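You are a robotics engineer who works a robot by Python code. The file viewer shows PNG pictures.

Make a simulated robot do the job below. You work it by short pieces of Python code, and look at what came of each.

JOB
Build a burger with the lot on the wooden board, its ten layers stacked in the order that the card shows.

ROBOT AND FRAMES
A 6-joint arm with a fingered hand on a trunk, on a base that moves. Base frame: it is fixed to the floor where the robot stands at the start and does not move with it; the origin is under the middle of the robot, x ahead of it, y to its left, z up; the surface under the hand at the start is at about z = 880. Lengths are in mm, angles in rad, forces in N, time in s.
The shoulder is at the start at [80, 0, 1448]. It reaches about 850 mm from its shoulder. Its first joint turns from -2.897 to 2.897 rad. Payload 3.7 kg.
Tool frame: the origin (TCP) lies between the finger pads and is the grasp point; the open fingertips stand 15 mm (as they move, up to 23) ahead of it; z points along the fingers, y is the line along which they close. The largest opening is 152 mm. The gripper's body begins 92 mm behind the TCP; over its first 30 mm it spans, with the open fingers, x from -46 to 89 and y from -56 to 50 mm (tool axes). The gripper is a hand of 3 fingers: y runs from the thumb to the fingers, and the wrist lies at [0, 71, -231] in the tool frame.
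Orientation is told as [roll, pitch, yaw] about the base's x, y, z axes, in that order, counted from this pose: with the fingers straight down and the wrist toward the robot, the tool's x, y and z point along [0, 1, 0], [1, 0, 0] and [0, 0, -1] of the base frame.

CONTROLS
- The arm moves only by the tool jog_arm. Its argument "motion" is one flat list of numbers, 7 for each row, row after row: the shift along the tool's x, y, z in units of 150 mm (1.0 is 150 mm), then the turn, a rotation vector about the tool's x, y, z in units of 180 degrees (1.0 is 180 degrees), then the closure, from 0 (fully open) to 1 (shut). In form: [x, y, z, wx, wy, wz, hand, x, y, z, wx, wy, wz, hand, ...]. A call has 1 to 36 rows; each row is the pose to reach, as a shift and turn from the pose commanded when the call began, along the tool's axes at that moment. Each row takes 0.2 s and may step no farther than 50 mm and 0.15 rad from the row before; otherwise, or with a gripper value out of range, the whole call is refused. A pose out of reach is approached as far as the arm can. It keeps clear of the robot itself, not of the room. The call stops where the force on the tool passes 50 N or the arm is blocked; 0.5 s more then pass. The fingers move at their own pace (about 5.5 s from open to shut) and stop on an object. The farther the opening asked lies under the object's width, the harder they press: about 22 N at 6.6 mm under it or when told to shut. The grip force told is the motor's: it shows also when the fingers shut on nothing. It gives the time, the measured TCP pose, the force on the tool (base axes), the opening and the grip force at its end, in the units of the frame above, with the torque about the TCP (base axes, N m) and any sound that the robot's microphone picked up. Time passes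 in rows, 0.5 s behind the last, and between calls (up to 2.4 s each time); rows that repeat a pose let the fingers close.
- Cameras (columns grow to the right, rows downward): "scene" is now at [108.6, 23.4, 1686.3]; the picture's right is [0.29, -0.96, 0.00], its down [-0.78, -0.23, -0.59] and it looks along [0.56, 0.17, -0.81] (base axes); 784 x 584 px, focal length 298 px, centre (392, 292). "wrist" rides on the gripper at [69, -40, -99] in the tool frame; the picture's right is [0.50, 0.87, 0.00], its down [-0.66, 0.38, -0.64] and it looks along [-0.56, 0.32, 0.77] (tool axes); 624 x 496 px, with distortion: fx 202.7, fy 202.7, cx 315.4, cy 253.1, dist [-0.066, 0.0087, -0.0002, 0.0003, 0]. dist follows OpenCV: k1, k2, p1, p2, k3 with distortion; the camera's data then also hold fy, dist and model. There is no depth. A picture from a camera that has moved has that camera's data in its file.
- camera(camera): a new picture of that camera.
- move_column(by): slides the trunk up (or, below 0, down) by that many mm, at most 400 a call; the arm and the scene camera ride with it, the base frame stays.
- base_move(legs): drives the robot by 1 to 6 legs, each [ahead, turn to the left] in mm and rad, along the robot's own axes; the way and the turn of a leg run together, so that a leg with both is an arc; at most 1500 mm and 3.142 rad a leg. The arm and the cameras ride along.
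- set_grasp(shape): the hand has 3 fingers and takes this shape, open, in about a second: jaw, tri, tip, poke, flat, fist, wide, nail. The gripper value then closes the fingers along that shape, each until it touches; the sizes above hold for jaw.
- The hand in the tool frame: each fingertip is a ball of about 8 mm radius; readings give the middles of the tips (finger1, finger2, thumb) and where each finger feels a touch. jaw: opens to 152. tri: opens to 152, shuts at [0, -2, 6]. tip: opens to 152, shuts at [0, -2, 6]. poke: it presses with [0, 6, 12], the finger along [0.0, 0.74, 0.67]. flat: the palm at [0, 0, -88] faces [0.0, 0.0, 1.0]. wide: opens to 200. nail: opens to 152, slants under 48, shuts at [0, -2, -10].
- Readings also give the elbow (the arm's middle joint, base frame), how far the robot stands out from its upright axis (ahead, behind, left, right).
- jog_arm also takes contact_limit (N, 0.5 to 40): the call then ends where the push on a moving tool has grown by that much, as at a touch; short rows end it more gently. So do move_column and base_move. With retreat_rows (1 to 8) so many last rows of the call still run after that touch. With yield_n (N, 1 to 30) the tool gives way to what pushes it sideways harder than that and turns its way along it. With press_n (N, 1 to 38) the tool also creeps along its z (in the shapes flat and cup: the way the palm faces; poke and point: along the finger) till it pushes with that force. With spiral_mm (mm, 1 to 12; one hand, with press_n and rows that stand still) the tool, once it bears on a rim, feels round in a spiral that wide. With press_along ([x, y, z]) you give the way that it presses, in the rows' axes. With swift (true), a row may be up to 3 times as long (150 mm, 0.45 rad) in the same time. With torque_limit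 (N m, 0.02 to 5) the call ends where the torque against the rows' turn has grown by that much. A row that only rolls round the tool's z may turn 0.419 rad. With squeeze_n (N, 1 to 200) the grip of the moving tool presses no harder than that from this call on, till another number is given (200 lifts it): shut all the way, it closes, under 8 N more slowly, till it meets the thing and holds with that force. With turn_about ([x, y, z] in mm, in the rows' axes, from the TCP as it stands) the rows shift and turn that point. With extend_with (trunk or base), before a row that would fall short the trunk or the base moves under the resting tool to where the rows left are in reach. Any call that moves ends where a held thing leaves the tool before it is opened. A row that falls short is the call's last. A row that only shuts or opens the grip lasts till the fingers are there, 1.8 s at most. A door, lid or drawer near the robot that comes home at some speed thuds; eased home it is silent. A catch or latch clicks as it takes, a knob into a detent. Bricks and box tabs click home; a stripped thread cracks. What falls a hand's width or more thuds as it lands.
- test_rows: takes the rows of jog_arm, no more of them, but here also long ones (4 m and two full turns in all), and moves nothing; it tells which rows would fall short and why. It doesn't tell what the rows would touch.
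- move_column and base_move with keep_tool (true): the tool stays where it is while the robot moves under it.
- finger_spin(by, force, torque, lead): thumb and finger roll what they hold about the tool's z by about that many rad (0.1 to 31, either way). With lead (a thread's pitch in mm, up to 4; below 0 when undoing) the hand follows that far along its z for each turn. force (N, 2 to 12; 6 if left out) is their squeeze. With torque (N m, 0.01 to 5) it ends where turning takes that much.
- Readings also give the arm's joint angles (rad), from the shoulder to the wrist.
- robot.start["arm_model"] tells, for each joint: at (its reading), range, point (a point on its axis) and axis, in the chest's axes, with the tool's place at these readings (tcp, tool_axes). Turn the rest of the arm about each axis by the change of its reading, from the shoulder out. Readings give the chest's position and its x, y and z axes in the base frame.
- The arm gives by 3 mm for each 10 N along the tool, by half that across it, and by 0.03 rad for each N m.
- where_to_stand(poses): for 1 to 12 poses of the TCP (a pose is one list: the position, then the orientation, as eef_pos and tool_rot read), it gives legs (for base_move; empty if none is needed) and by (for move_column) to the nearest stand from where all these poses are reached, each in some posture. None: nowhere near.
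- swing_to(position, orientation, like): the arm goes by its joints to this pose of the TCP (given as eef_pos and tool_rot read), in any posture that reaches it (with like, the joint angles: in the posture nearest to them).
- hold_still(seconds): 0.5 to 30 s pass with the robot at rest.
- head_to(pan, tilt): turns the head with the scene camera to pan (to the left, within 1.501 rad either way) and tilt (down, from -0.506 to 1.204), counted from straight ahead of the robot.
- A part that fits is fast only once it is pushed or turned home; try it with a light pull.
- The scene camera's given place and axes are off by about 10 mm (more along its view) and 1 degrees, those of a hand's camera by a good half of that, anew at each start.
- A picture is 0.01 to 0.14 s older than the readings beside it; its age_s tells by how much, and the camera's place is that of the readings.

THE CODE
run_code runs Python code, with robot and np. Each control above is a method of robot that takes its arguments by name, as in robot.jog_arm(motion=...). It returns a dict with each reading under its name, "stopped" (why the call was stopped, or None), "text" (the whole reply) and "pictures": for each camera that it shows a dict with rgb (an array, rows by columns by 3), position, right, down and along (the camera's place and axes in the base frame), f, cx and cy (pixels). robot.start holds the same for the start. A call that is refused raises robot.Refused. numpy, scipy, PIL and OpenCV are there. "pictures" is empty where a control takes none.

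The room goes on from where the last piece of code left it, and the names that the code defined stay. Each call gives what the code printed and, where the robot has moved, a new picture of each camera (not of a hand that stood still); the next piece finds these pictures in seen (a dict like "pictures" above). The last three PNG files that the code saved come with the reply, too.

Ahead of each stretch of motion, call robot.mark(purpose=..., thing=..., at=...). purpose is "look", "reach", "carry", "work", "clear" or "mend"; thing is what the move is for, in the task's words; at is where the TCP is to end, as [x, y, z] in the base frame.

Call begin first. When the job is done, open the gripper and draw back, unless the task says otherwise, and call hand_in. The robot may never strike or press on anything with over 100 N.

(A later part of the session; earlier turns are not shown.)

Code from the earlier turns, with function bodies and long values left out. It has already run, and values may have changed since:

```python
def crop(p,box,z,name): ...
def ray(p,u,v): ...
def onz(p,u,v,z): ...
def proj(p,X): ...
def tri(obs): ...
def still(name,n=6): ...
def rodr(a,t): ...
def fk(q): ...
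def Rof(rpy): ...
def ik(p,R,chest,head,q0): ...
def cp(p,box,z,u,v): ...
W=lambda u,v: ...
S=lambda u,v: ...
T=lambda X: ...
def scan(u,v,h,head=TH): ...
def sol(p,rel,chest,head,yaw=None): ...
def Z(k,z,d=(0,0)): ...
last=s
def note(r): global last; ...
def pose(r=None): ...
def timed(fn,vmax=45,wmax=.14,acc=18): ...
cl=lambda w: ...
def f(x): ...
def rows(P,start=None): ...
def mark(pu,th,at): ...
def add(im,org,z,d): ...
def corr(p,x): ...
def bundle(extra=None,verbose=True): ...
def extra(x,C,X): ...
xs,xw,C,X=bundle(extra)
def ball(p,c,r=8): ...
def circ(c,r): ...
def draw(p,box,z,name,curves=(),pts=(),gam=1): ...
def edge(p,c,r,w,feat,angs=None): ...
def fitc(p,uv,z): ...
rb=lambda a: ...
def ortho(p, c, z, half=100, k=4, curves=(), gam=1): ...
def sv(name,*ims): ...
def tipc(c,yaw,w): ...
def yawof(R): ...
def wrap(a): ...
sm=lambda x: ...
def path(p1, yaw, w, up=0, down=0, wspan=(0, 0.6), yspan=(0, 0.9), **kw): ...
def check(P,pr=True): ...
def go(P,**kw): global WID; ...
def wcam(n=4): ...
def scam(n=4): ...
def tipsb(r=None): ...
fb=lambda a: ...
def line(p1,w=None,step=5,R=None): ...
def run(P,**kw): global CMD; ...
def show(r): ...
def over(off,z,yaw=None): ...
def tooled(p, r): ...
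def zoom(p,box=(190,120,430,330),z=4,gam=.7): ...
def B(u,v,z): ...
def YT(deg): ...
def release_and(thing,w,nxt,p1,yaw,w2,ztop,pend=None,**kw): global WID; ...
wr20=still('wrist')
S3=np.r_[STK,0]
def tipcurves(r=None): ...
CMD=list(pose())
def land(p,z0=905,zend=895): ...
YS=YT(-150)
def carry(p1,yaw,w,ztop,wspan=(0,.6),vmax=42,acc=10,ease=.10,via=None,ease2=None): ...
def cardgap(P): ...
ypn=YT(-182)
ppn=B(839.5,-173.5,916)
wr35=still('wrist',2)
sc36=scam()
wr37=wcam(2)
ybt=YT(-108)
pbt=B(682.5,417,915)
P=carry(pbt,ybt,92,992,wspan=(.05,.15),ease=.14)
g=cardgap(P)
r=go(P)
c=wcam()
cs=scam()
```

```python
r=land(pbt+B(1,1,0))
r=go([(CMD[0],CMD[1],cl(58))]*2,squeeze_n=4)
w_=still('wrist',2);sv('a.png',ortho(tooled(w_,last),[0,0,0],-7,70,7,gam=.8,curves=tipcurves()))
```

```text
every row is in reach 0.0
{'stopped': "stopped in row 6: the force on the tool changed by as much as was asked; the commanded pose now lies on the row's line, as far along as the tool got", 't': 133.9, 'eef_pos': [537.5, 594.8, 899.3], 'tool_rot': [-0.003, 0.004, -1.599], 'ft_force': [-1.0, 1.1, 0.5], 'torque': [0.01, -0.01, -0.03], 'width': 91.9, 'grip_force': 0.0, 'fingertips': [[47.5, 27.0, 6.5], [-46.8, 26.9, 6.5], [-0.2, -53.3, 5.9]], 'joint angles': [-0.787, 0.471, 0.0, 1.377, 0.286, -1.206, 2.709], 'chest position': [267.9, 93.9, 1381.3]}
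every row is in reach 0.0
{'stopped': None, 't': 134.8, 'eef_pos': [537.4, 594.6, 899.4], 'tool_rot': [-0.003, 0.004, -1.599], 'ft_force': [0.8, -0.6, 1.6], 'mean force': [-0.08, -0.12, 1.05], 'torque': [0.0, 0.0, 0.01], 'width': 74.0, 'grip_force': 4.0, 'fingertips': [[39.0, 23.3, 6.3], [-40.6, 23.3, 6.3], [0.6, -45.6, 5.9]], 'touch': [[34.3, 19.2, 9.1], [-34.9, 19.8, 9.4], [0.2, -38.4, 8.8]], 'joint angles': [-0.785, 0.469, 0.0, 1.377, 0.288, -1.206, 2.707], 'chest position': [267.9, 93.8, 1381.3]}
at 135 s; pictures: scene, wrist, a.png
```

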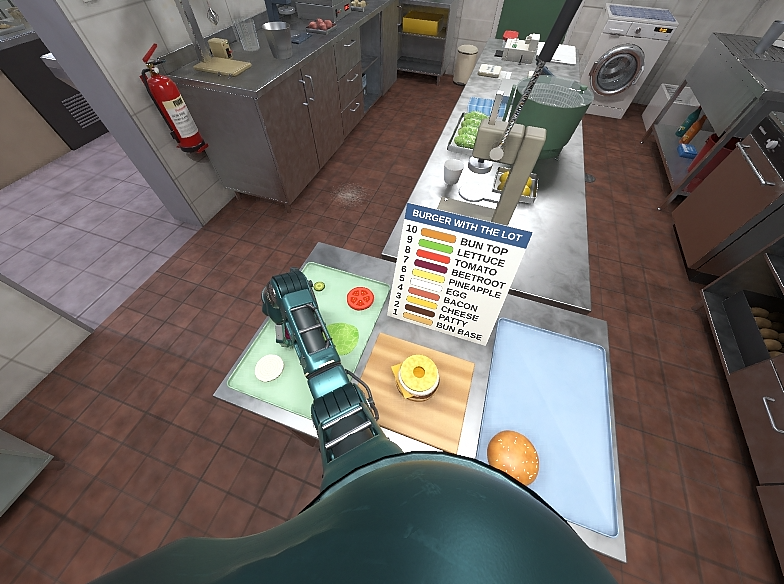

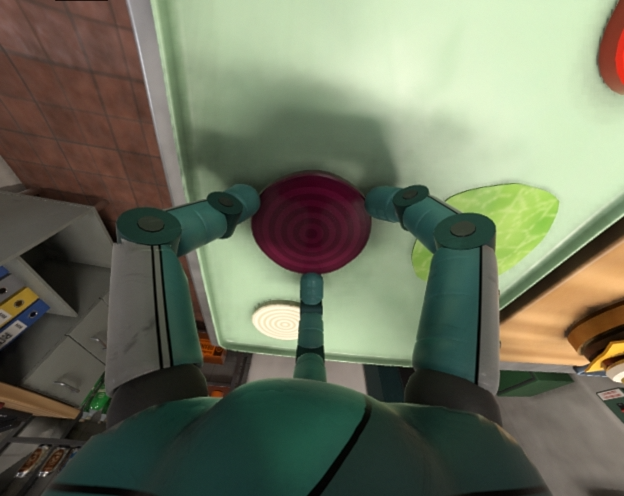

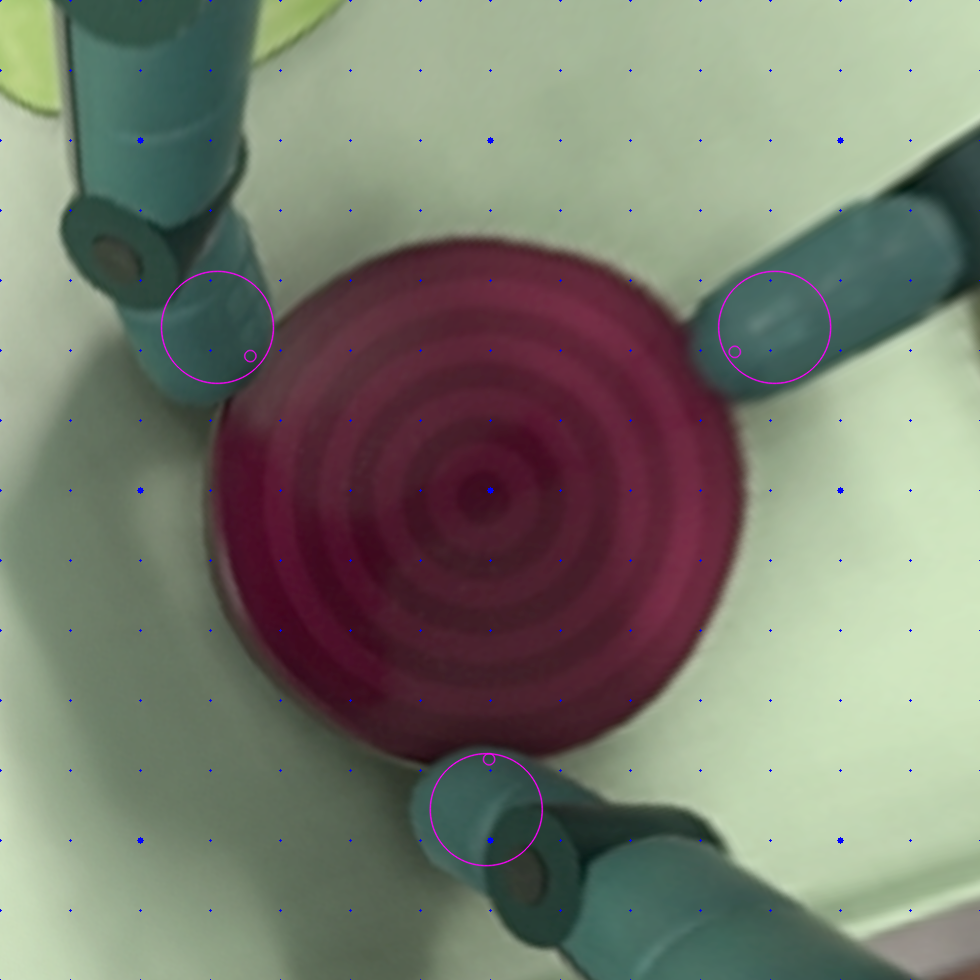

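```python
YS=YT(-142)
P=carry(over((.5,0),980),YS,58,993,ease=.13,vmax=40,acc=8);print(cardgap(P).min())
mark('carry','beetroot',over((.5,0),972))
r=go(P)
if not r['stopped']:
    r=go(line(CMD[0]-[0,0,15],step=3),contact_limit=1.5)
c=wcam(2);sc38=scam()
sv('a.png',ortho(c,S3,pose()[0][2]-8,80,5,gam=.7,curves=[circ(t,8) for t in tipsb()]),ortho(sc38,B(834,290,0),894,80,5))
```

```text
96.0
every row is in reach 0.0
{'stopped': None, 't': 138.3, 'eef_pos': [610.9, 246.7, 981.3], 'tool_rot': [-0.008, -0.001, -2.188], 'ft_force': [-0.4, 0.5, -0.9], 'torque': [-0.01, -0.02, -0.02], 'width': 73.9, 'grip_force': 3.9, 'fingertips': [[39.0, 23.3, 6.3], [-40.6, 23.3, 6.3], [0.6, -45.6, 5.9]], 'touch': [[34.0, 19.8, 9.3], [-35.2, 20.4, 9.6], [0.0, -38.7, 8.8]], 'joint angles': [0.049, 0.01, 0.0, 2.402, 0.424, -1.812, 2.71], 'chest position': [268.0, 93.8, 1381.3]}
every row is in reach 0.0
{'stopped': "stopped in row 4: the force on the tool changed by as much as was asked; the commanded pose now lies on the row's line, as far along as the tool got", 't': 139.7, 'eef_pos': [610.7, 248.2, 973.5], 'tool_rot': [-0.005, -0.004, -2.187], 'ft_force': [-0.9, -0.4, 1.0], 'torque': [0.0, 0.02, 0.0], 'width': 73.9, 'grip_force': 3.7, 'fingertips': [[39.0, 23.3, 6.3], [-40.6, 23.3, 6.3], [0.6, -45.6, 5.9]], 'touch': [[34.7, 20.8, 8.8], [-35.0, 20.2, 9.6], [0.1, -39.4, 8.9]], 'joint angles': [0.045, -0.007, 0.0, 2.384, 0.417, -1.778, 2.695], 'chest position': [267.9, 93.8, 1381.3]}
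at 140 s; pictures: scene, wrist, a.png
```

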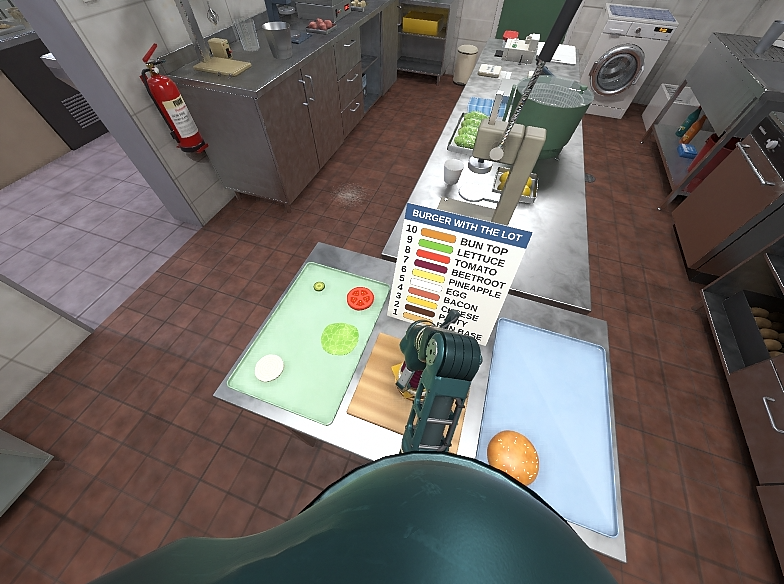

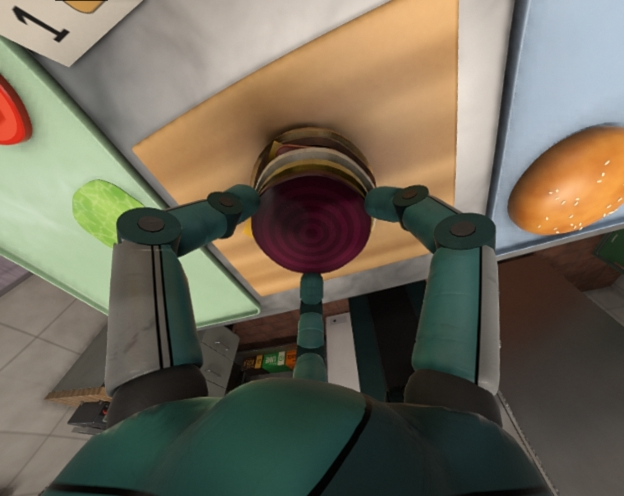

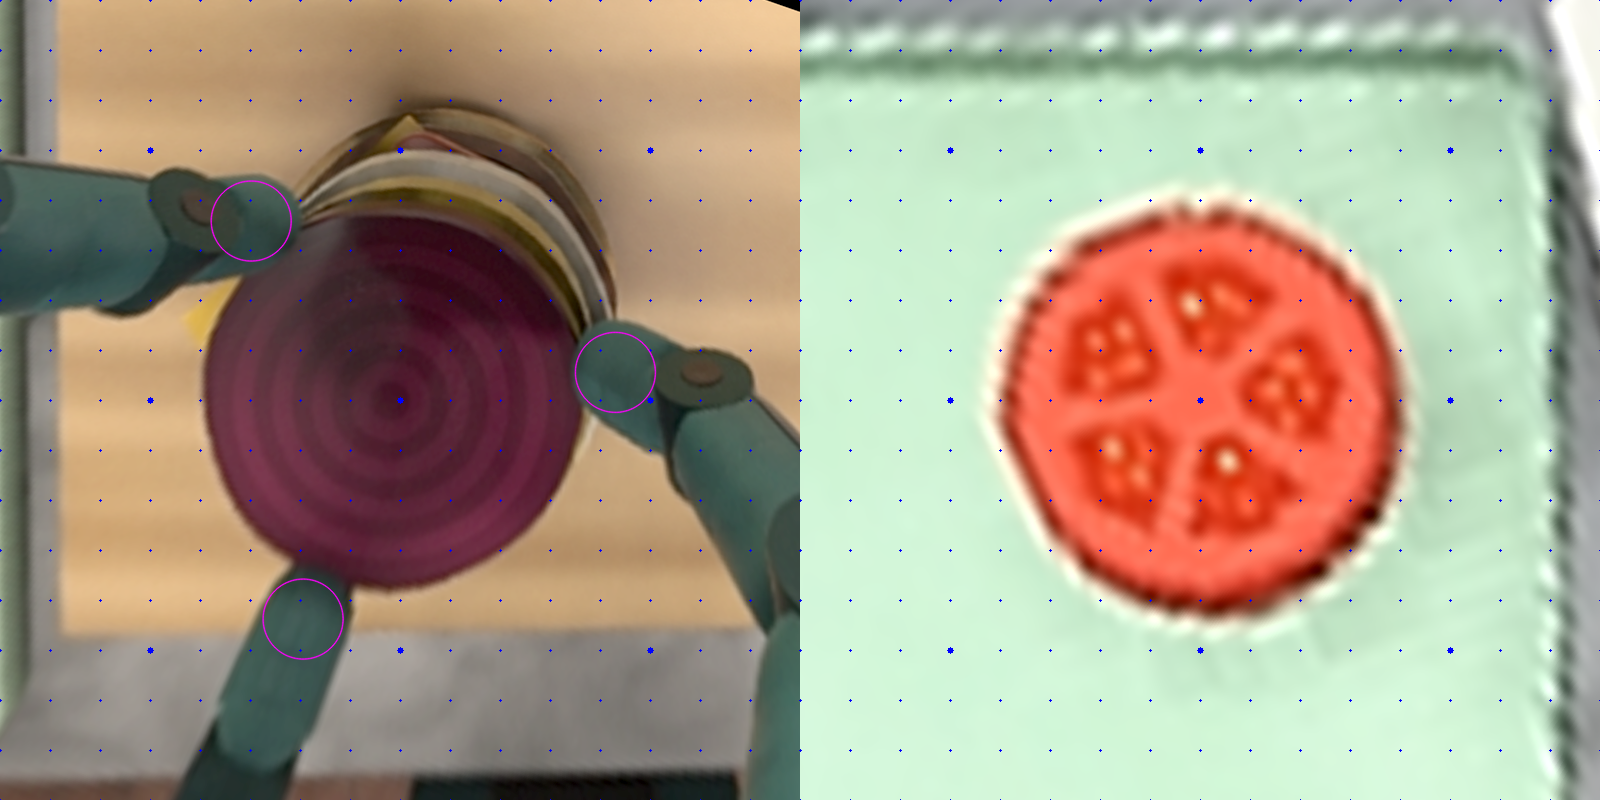

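```python
mark('clear','beetroot',CMD[0])
r=go([(CMD[0],CMD[1],cl(92))])
yt=YT(-112);ptm=B(834,290.5,915)
P=carry(ptm,yt,92,1002,ease=.14,via=B(690,300,0));g=cardgap(P);print(g);assert g.min()>15
mark('reach','tomato',np.r_[ptm[:2],900])
r=go(P)
c=wcam();cs=scam()
sv('a.png',ortho(c,ptm,893,80,5,curves=[circ(t,8) for t in tipsb()]),ortho(cs,S3,962,80,5,curves=[circ(S3,52)]))
```

```text
every row is in reach 0.0
{'stopped': None, 't': 140.9, 'eef_pos': [610.8, 248.3, 973.5], 'tool_rot': [-0.005, -0.004, -2.187], 'ft_force': [0.5, 0.3, 0.3], 'mean force': [-0.18, 0.02, -0.03], 'torque': [-0.04, 0.03, 0.02], 'width': 91.1, 'grip_force': 0.0, 'fingertips': [[46.5, 27.2, 6.3], [-45.5, 26.3, 5.7], [-0.6, -54.3, 5.9]], 'joint angles': [0.045, -0.007, 0.0, 2.384, 0.417, -1.778, 2.695], 'chest position': [267.9, 93.8, 1381.3]}
[115. 119. 115. 107.  94.  78.  62.  59.  39.  20.  21.  26.  30.  32.]
every row is in reach 0.0
{'stopped': None, 't': 143.9, 'eef_pos': [717.8, 515.0, 913.6], 'tool_rot': [-0.004, -0.008, -1.671], 'ft_force': [-0.8, 1.1, -0.2], 'torque': [0.02, -0.02, 0.01], 'width': 91.5, 'grip_force': 0.0, 'fingertips': [[46.5, 27.2, 6.3], [-46.3, 26.8, 6.2], [-0.6, -54.3, 5.9]], 'joint angles': [-0.384, 0.627, 0.0, 1.154, 0.475, -1.271, 2.368], 'chest position': [268.2, 94.1, 1381.3]}
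at 144 s; pictures: scene, wrist, a.png
```

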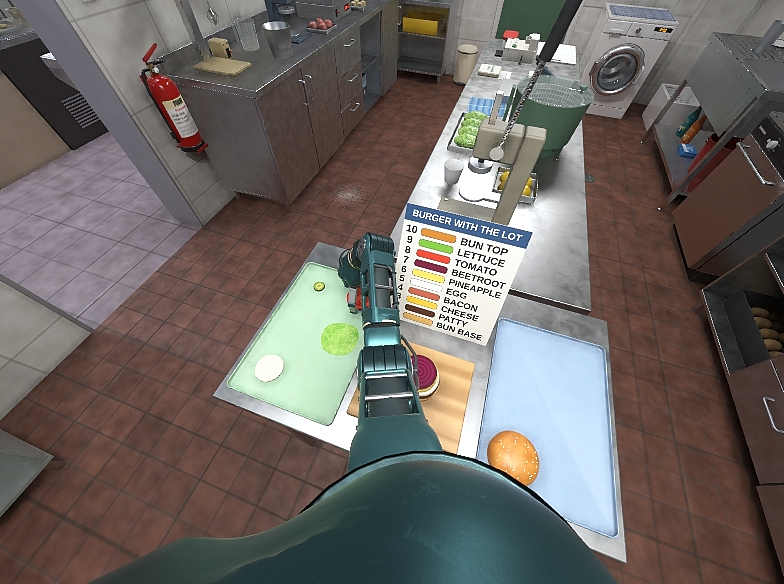

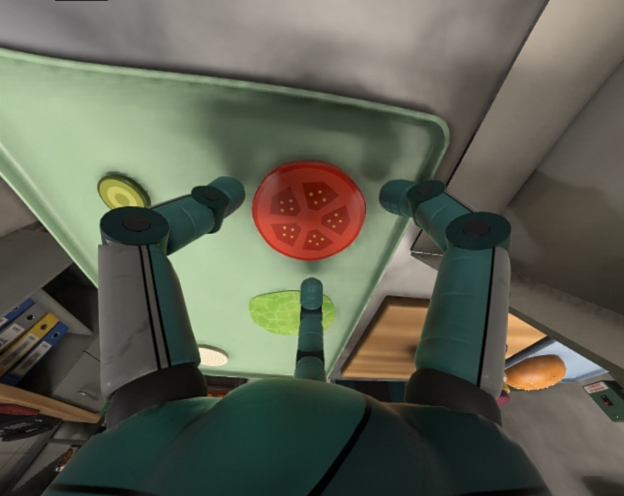

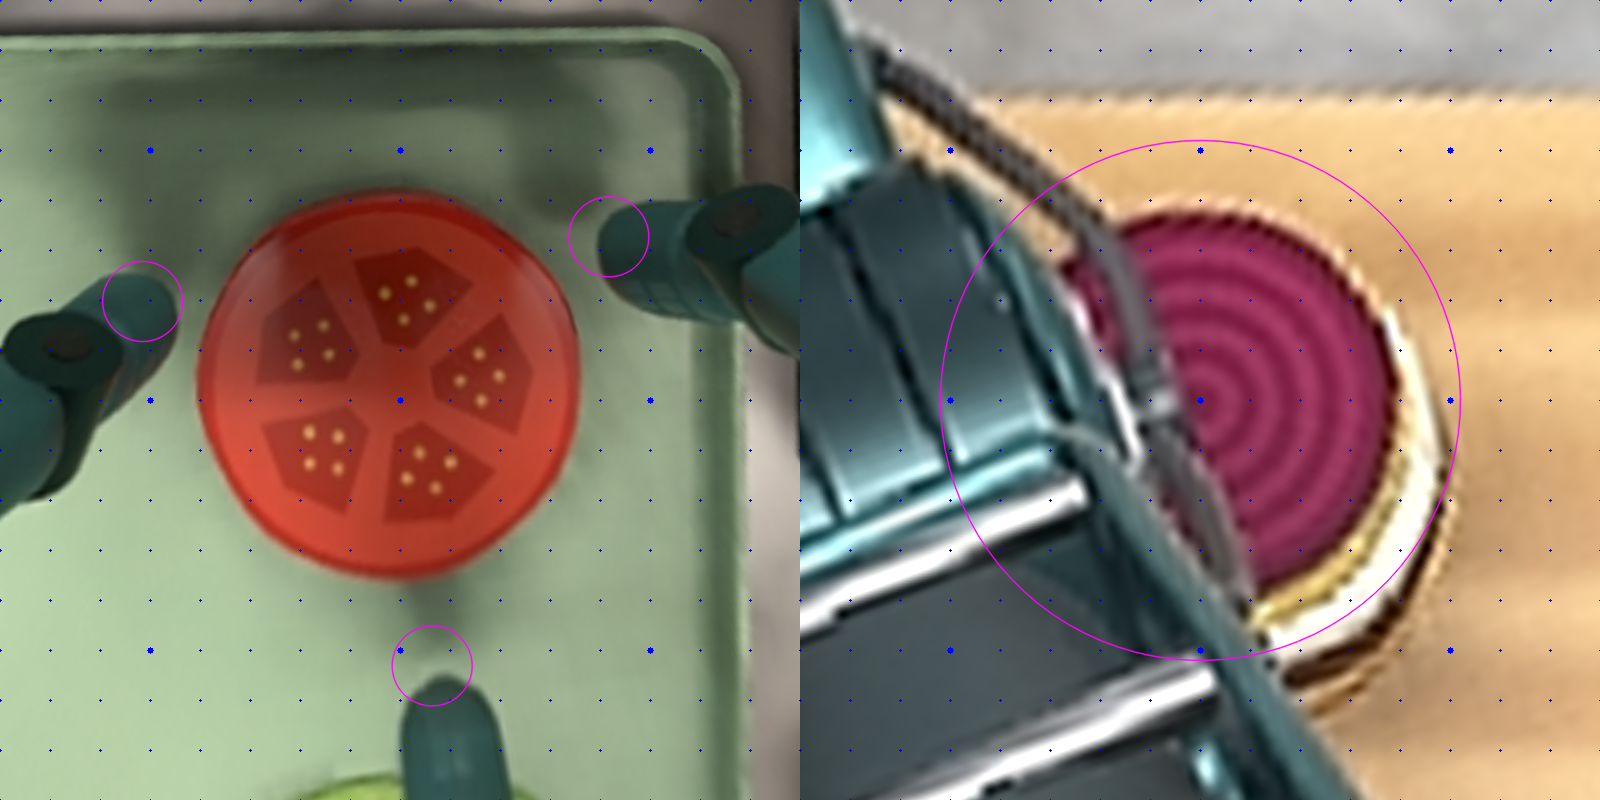

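```python
r=land(ptm+B(2.8,1.2,0))
r=go([(CMD[0],CMD[1],cl(58))]*2,squeeze_n=4)
w_=still('wrist',2);sv('a.png',ortho(tooled(w_,last),[0,0,0],-7,70,7,gam=.8,curves=tipcurves()))
```

```text
every row is in reach 0.0
{'stopped': "stopped in row 6: the force on the tool changed by as much as was asked; the commanded pose now lies on the row's line, as far along as the tool got", 't': 145.7, 'eef_pos': [719.0, 516.6, 899.7], 'tool_rot': [-0.002, -0.006, -1.672], 'ft_force': [0.8, 0.2, -0.6], 'torque': [-0.02, -0.01, -0.01], 'width': 91.5, 'grip_force': 0.2, 'fingertips': [[46.5, 27.2, 6.3], [-46.3, 26.8, 6.2], [-0.6, -54.3, 5.9]], 'joint angles': [-0.384, 0.635, 0.0, 1.082, 0.485, -1.215, 2.339], 'chest position': [268.0, 94.0, 1381.3]}
every row is in reach 0.0
{'stopped': None, 't': 146.8, 'eef_pos': [718.7, 516.3, 899.9], 'tool_rot': [-0.004, -0.006, -1.672], 'ft_force': [-0.4, -0.6, 1.8], 'mean force': [-0.1, -0.02, 1.11], 'torque': [0.0, 0.01, 0.01], 'width': 74.3, 'grip_force': 4.2, 'fingertips': [[38.5, 22.2, 5.7], [-40.6, 22.6, 6.3], [0.0, -45.4, 6.7]], 'touch': [[33.0, 19.7, 8.7], [-35.8, 19.8, 9.5], [-1.2, -38.1, 8.2]], 'joint angles': [-0.382, 0.635, 0.0, 1.082, 0.485, -1.216, 2.339], 'chest position': [267.8, 93.7, 1381.3]}
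at 147 s; pictures: scene, wrist, a.png
```

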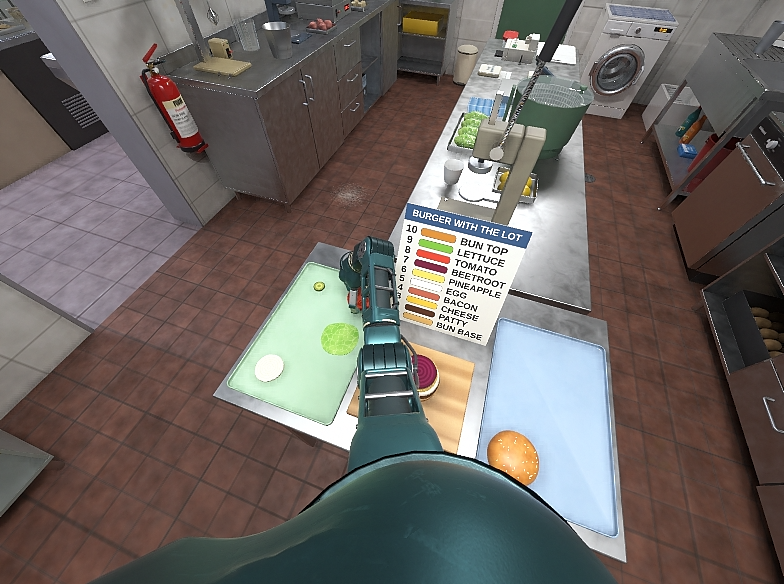

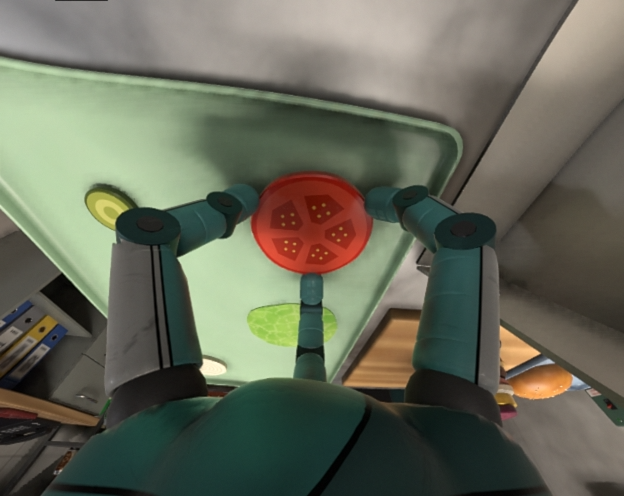

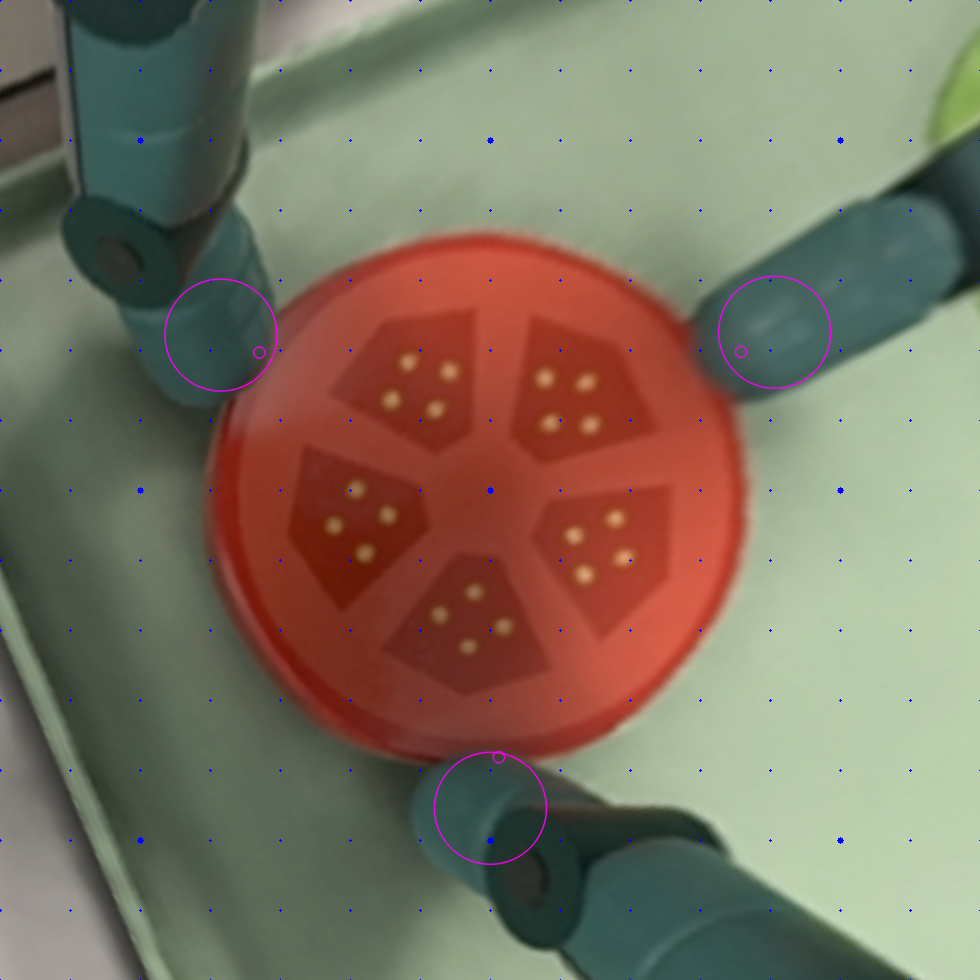

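```python
P=carry(over((.5,0),987),YS,58,1000,ease=.13,vmax=40,acc=8,via=B(680,305,0));g=cardgap(P);print(g);assert g.min()>15
mark('carry','tomato',over((.5,0),980))
r=go(P)
if not r['stopped']:
    r=go(line(CMD[0]-[0,0,15],step=3),contact_limit=1.5)
c=wcam(2);sc39=scam()
sv('a.png',ortho(c,S3,pose()[0][2]-8,80,5,gam=.7,curves=[circ(t,8) for t in tipsb()]),ortho(sc39,B(697,291,0),886,80,5))
sv('b.png',zoom(wr20,(40,170,170,275),8,.8))
```

```text
[ 37.  33.  28.  21.  31.  53.  62.  70.  87. 101. 111. 117. 120. 119. 117.]
every row is in reach 0.0
{'stopped': 'stopped in row 4: the held thing left the tool; the commanded pose is now the measured one', 't': 147.9, 'eef_pos': [718.0, 515.6, 952.4], 'tool_rot': [-0.002, -0.004, -1.672], 'ft_force': [0.8, 0.0, -0.4], 'torque': [0.04, -0.03, 0.01], 'width': 60.2, 'grip_force': 3.9, 'fingertips': [[33.4, 18.3, 5.9], [-31.6, 18.1, 6.1], [0.5, -38.3, 6.2]], 'joint angles': [-0.386, 0.646, 0.0, 1.262, 0.461, -1.381, 2.429], 'chest position': [267.8, 93.7, 1381.3]}
at 148 s; pictures: scene, wrist, a.png, b.png
```

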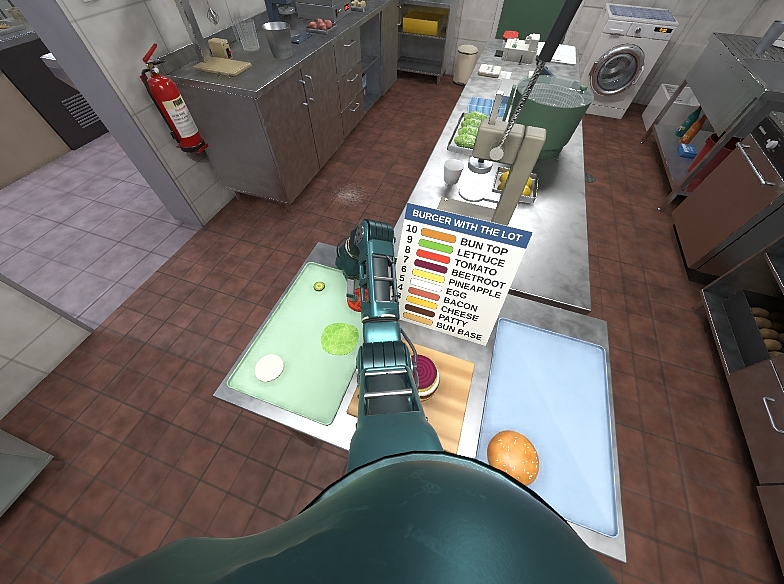

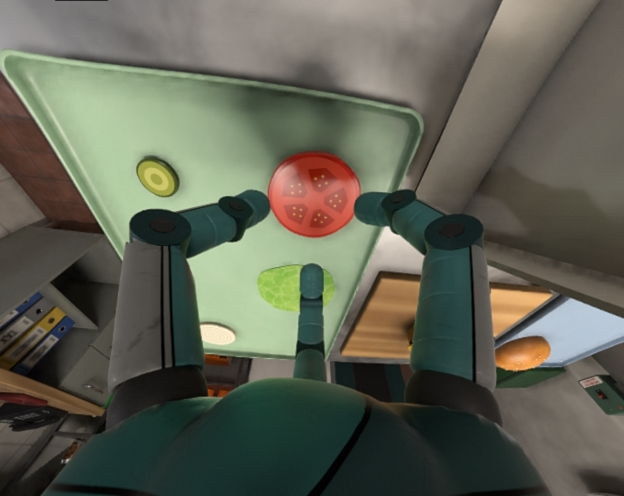

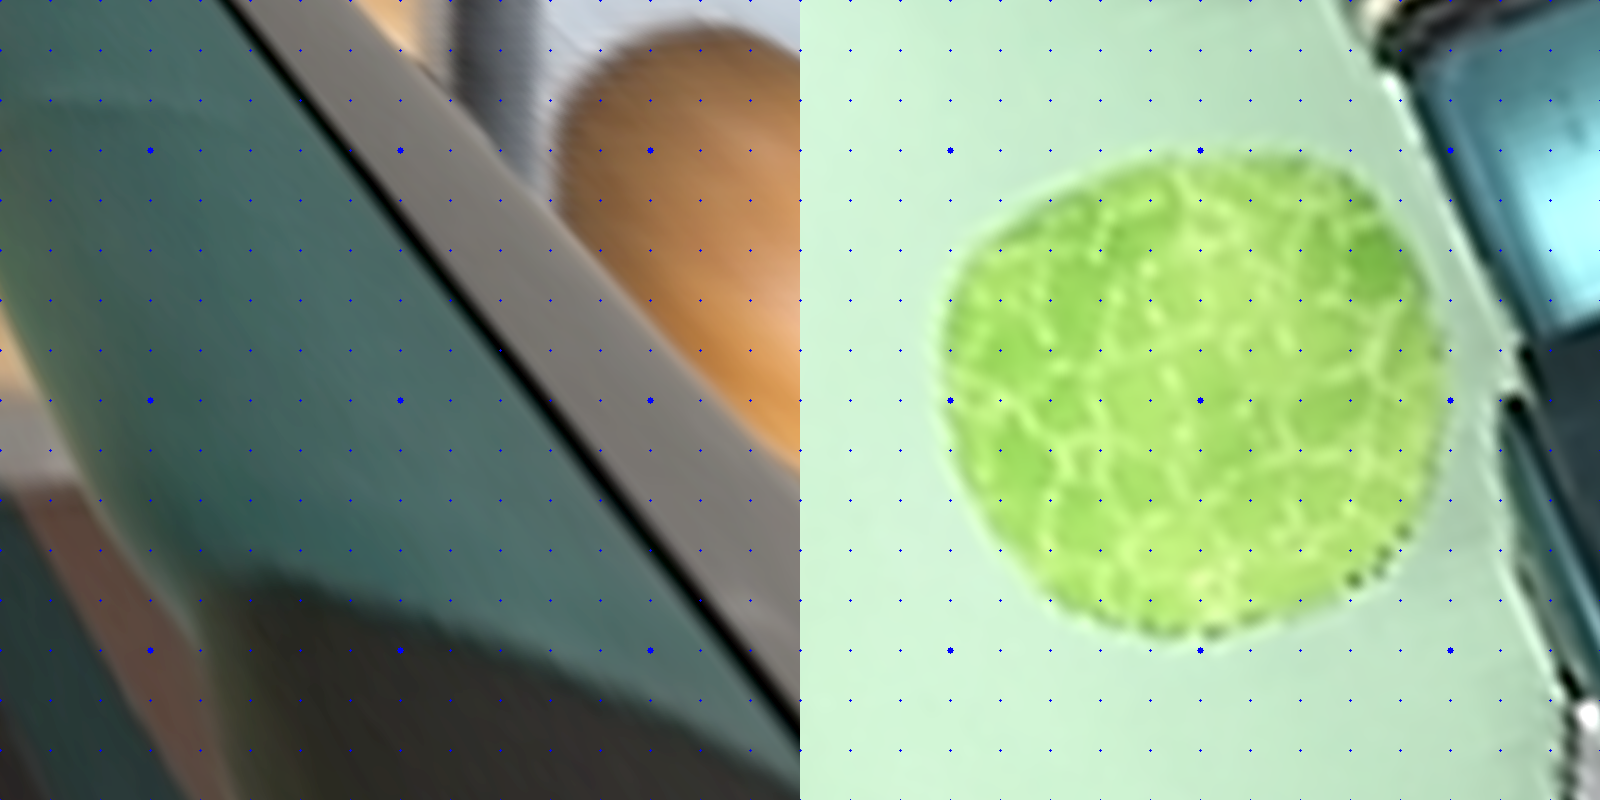

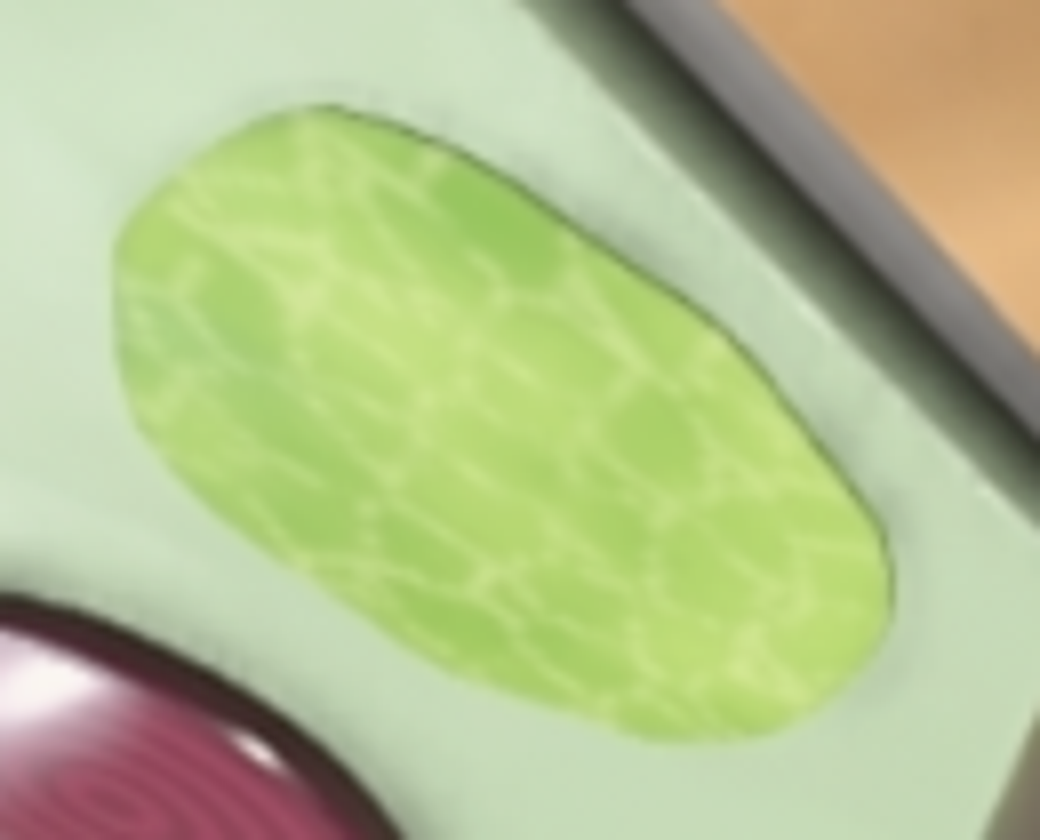

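```python
c=wcam();pt2=ptm+B(2.8,1.2,0)
sv('a.png',ortho(corr(w_,xw),pt2,891.5,60,6),ortho(c,pt2,891.5,60,6))
sv('b.png',zoom(wr37,(0,100,80,210),8,.7))
```

```text
at 148 s; pictures: a.png, b.png
```

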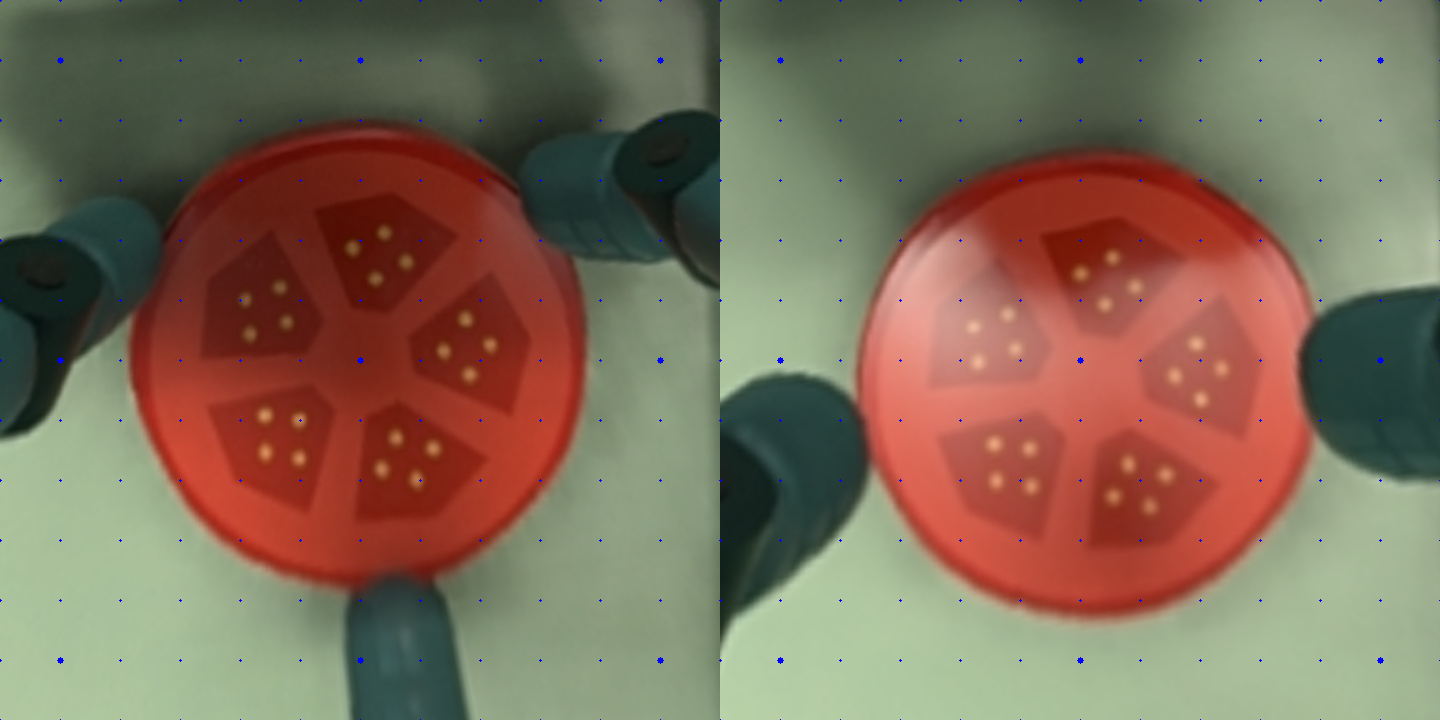

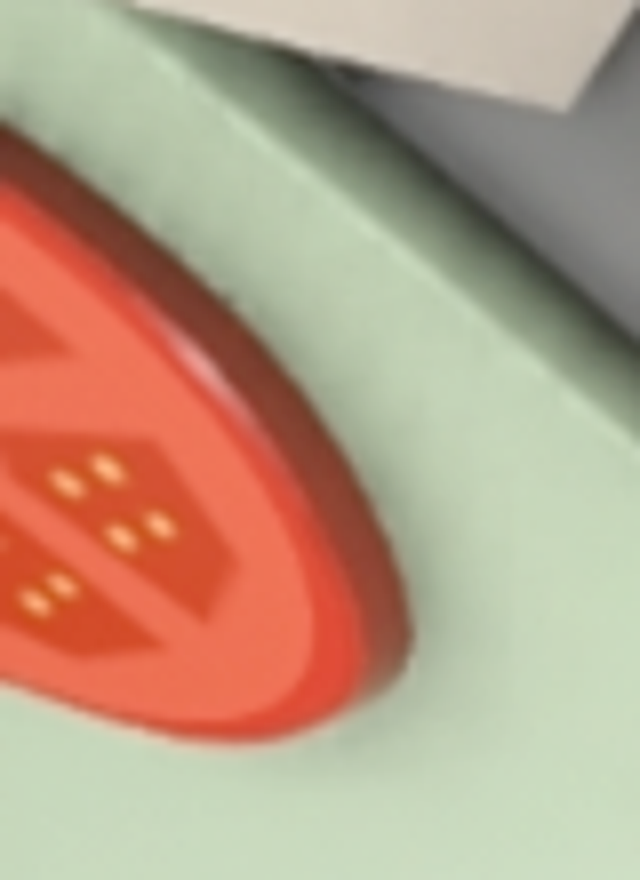

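```python
CMD=list(pose());WID=60
p=pt2+B(-3.3,-1.8,0);p[2]=911
mark('mend','tomato',np.r_[p[:2],899])
r=go(path(p,yt,90,down=15,wspan=(0,.02),vmax=14,acc=8))
assert r['width']>86
r=land(p)
r=go([(CMD[0],CMD[1],cl(90))]*2+[(CMD[0],CMD[1],cl(64))]*3,squeeze_n=3,press_n=9)
w_=still('wrist',2);sv('a.png',ortho(tooled(w_,last),[0,0,0],-7,70,7,gam=.8,curves=tipcurves()))
```

```text
every row is in reach 0.0
{'stopped': None, 't': 149.2, 'eef_pos': [718.2, 512.7, 909.8], 'tool_rot': [-0.002, -0.004, -1.672], 'ft_force': [-0.3, 0.2, -0.4], 'torque': [0.01, 0.01, 0.03], 'width': 89.5, 'grip_force': 0.0, 'fingertips': [[45.7, 26.8, 6.0], [-45.5, 25.9, 6.3], [-0.1, -52.4, 6.7]], 'joint angles': [-0.382, 0.621, 0.0, 1.15, 0.478, -1.26, 2.363], 'chest position': [268.0, 94.0, 1381.4]}
every row is in reach 0.0
{'stopped': "stopped in row 5: the force on the tool changed by as much as was asked; the commanded pose now lies on the row's line, as far along as the tool got", 't': 150.8, 'eef_pos': [718.4, 514.3, 898.6], 'tool_rot': [-0.001, -0.004, -1.672], 'ft_force': [0.4, 0.1, -0.1], 'torque': [-0.03, -0.03, 0.04], 'width': 89.5, 'grip_force': 0.1, 'fingertips': [[45.7, 26.8, 6.0], [-46.5, 27.1, 6.0], [-0.1, -52.4, 6.7]], 'joint angles': [-0.382, 0.62, 0.0, 1.112, 0.483, -1.225, 2.344], 'chest position': [268.1, 94.1, 1381.3]}
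every row is in reach 0.0
{'stopped': None, 't': 152.6, 'eef_pos': [718.6, 514.0, 898.2], 'tool_rot': [-0.001, -0.004, -1.674], 'ft_force': [0.1, -1.7, 8.2], 'mean force': [-0.12, -1.13, 7.85], 'torque': [-0.19, 0.1, 0.0], 'width': 73.1, 'grip_force': 2.9, 'fingertips': [[39.8, 23.0, 6.0], [-41.8, 23.8, 6.1], [0.2, -43.3, 5.8]], 'touch': [[38.3, 21.0, 13.8], [-39.8, 23.4, 12.1], [-0.5, -36.6, 7.5]], 'joint angles': [-0.384, 0.625, 0.0, 1.098, 0.482, -1.218, 2.342], 'chest position': [265.7, 92.6, 1380.5]}
at 153 s; pictures: scene, wrist, a.png
```

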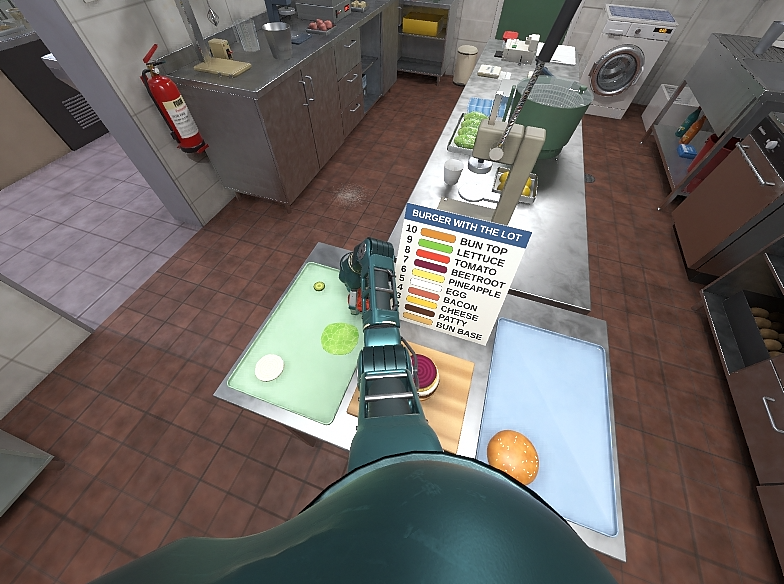

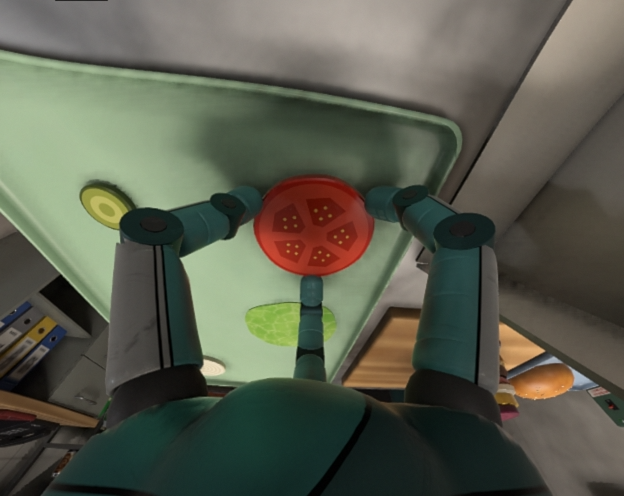

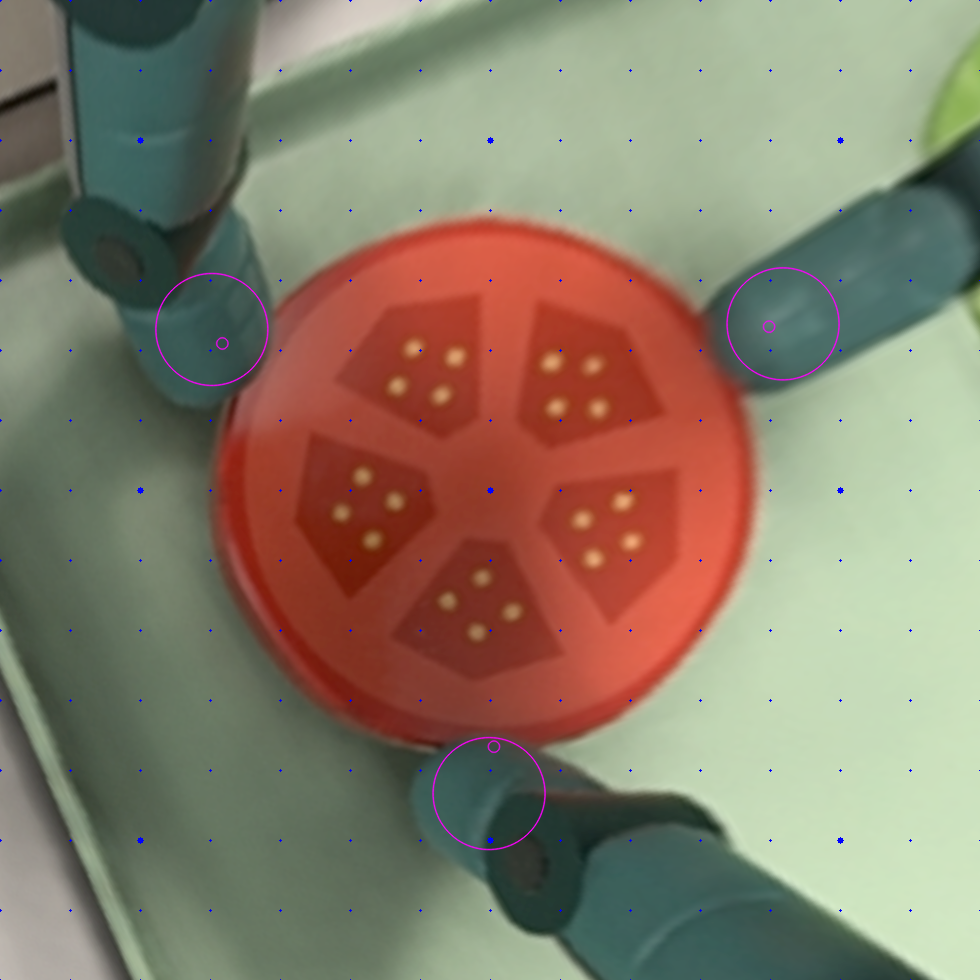

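```python
r=note(robot.jog_arm(motion=[0,0,0,-0.012/np.pi,0,0,cl(64)]*3,squeeze_n=3,press_n=9))
```

```text
{'stopped': None, 't': 153.5, 'eef_pos': [718.5, 514.3, 898.2], 'tool_rot': [0.003, -0.01, -1.668], 'ft_force': [-0.1, -0.8, 7.5], 'mean force': [0.85, -0.86, 9.15], 'torque': [-0.19, 0.13, 0.09], 'width': 73.2, 'grip_force': 3.5, 'fingertips': [[38.8, 22.4, 5.7], [-41.8, 23.8, 6.1], [0.2, -43.3, 5.8]], 'touch': [[37.9, 20.1, 12.4], [-41.7, 21.8, 14.2], [-1.0, -37.3, 8.1]], 'joint angles': [-0.386, 0.627, 0.0, 1.096, 0.476, -1.22, 2.342], 'chest position': [266.0, 92.8, 1380.5]}
at 154 s; pictures: scene, wrist
```

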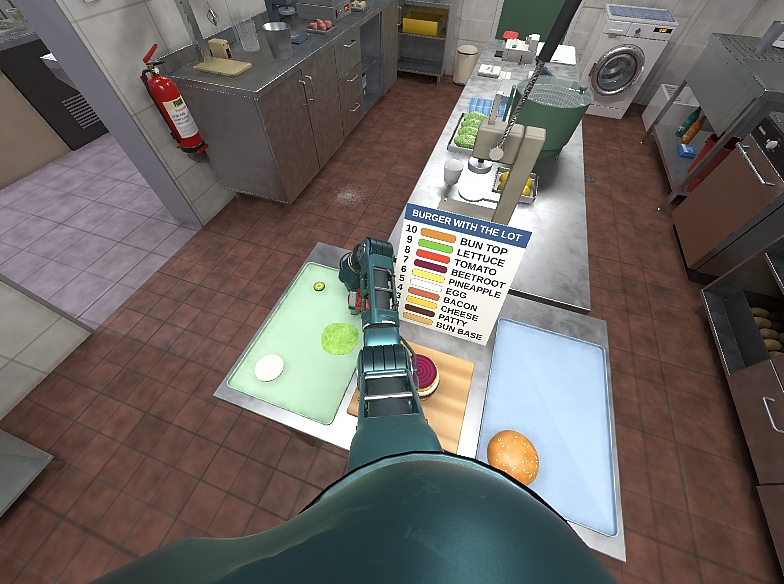

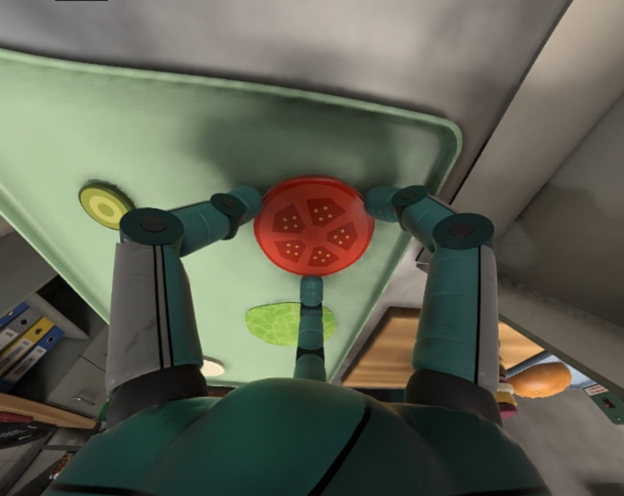

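```python
r=note(robot.jog_arm(motion=[0,0,0,-0.02/np.pi,0,0,cl(64)]*3,squeeze_n=3,press_n=9))
m=[]
for d in(2,4,5.5,7,9,12,17,22): m+=[0,0,-d/150,0,0,0,cl(64)]
mark('carry','tomato',over((.5,0),980))
r=note(robot.jog_arm(motion=m));CMD=list(pose())
w_=still('wrist',2);sv('a.png',ortho(tooled(w_,last),[0,0,0],-7,70,7,gam=.8,curves=tipcurves()))
```

```text
{'stopped': None, 't': 154.3, 'eef_pos': [718.5, 514.8, 898.3], 'tool_rot': [0.004, -0.021, -1.667], 'ft_force': [0.6, 1.0, 9.7], 'mean force': [0.23, 0.08, 8.9], 'torque': [0.25, 0.13, -0.04], 'width': 73.1, 'grip_force': 2.7, 'fingertips': [[38.8, 22.4, 5.7], [-41.8, 23.8, 6.1], [0.2, -43.3, 5.8]], 'touch': [[32.7, 19.5, 9.6], [-39.2, 21.2, 11.4], [-1.9, -43.3, 12.0]], 'joint angles': [-0.391, 0.639, 0.0, 1.079, 0.466, -1.22, 2.346], 'chest position': [265.6, 92.3, 1380.5]}
{'stopped': 'stopped in row 8: the held thing left the tool; the commanded pose is now the measured one', 't': 156.2, 'eef_pos': [717.4, 514.2, 914.9], 'tool_rot': [0.003, -0.031, -1.668], 'ft_force': [0.8, 0.2, -0.3], 'torque': [0.03, -0.01, 0.02], 'width': 61.8, 'grip_force': 0.0, 'fingertips': [[33.8, 19.9, 5.9], [-35.4, 20.1, 5.6], [0.5, -39.7, 5.9]], 'joint angles': [-0.394, 0.637, 0.0, 1.147, 0.45, -1.286, 2.382], 'chest position': [267.4, 93.9, 1381.1]}
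at 156 s; pictures: scene, wrist, a.png
```

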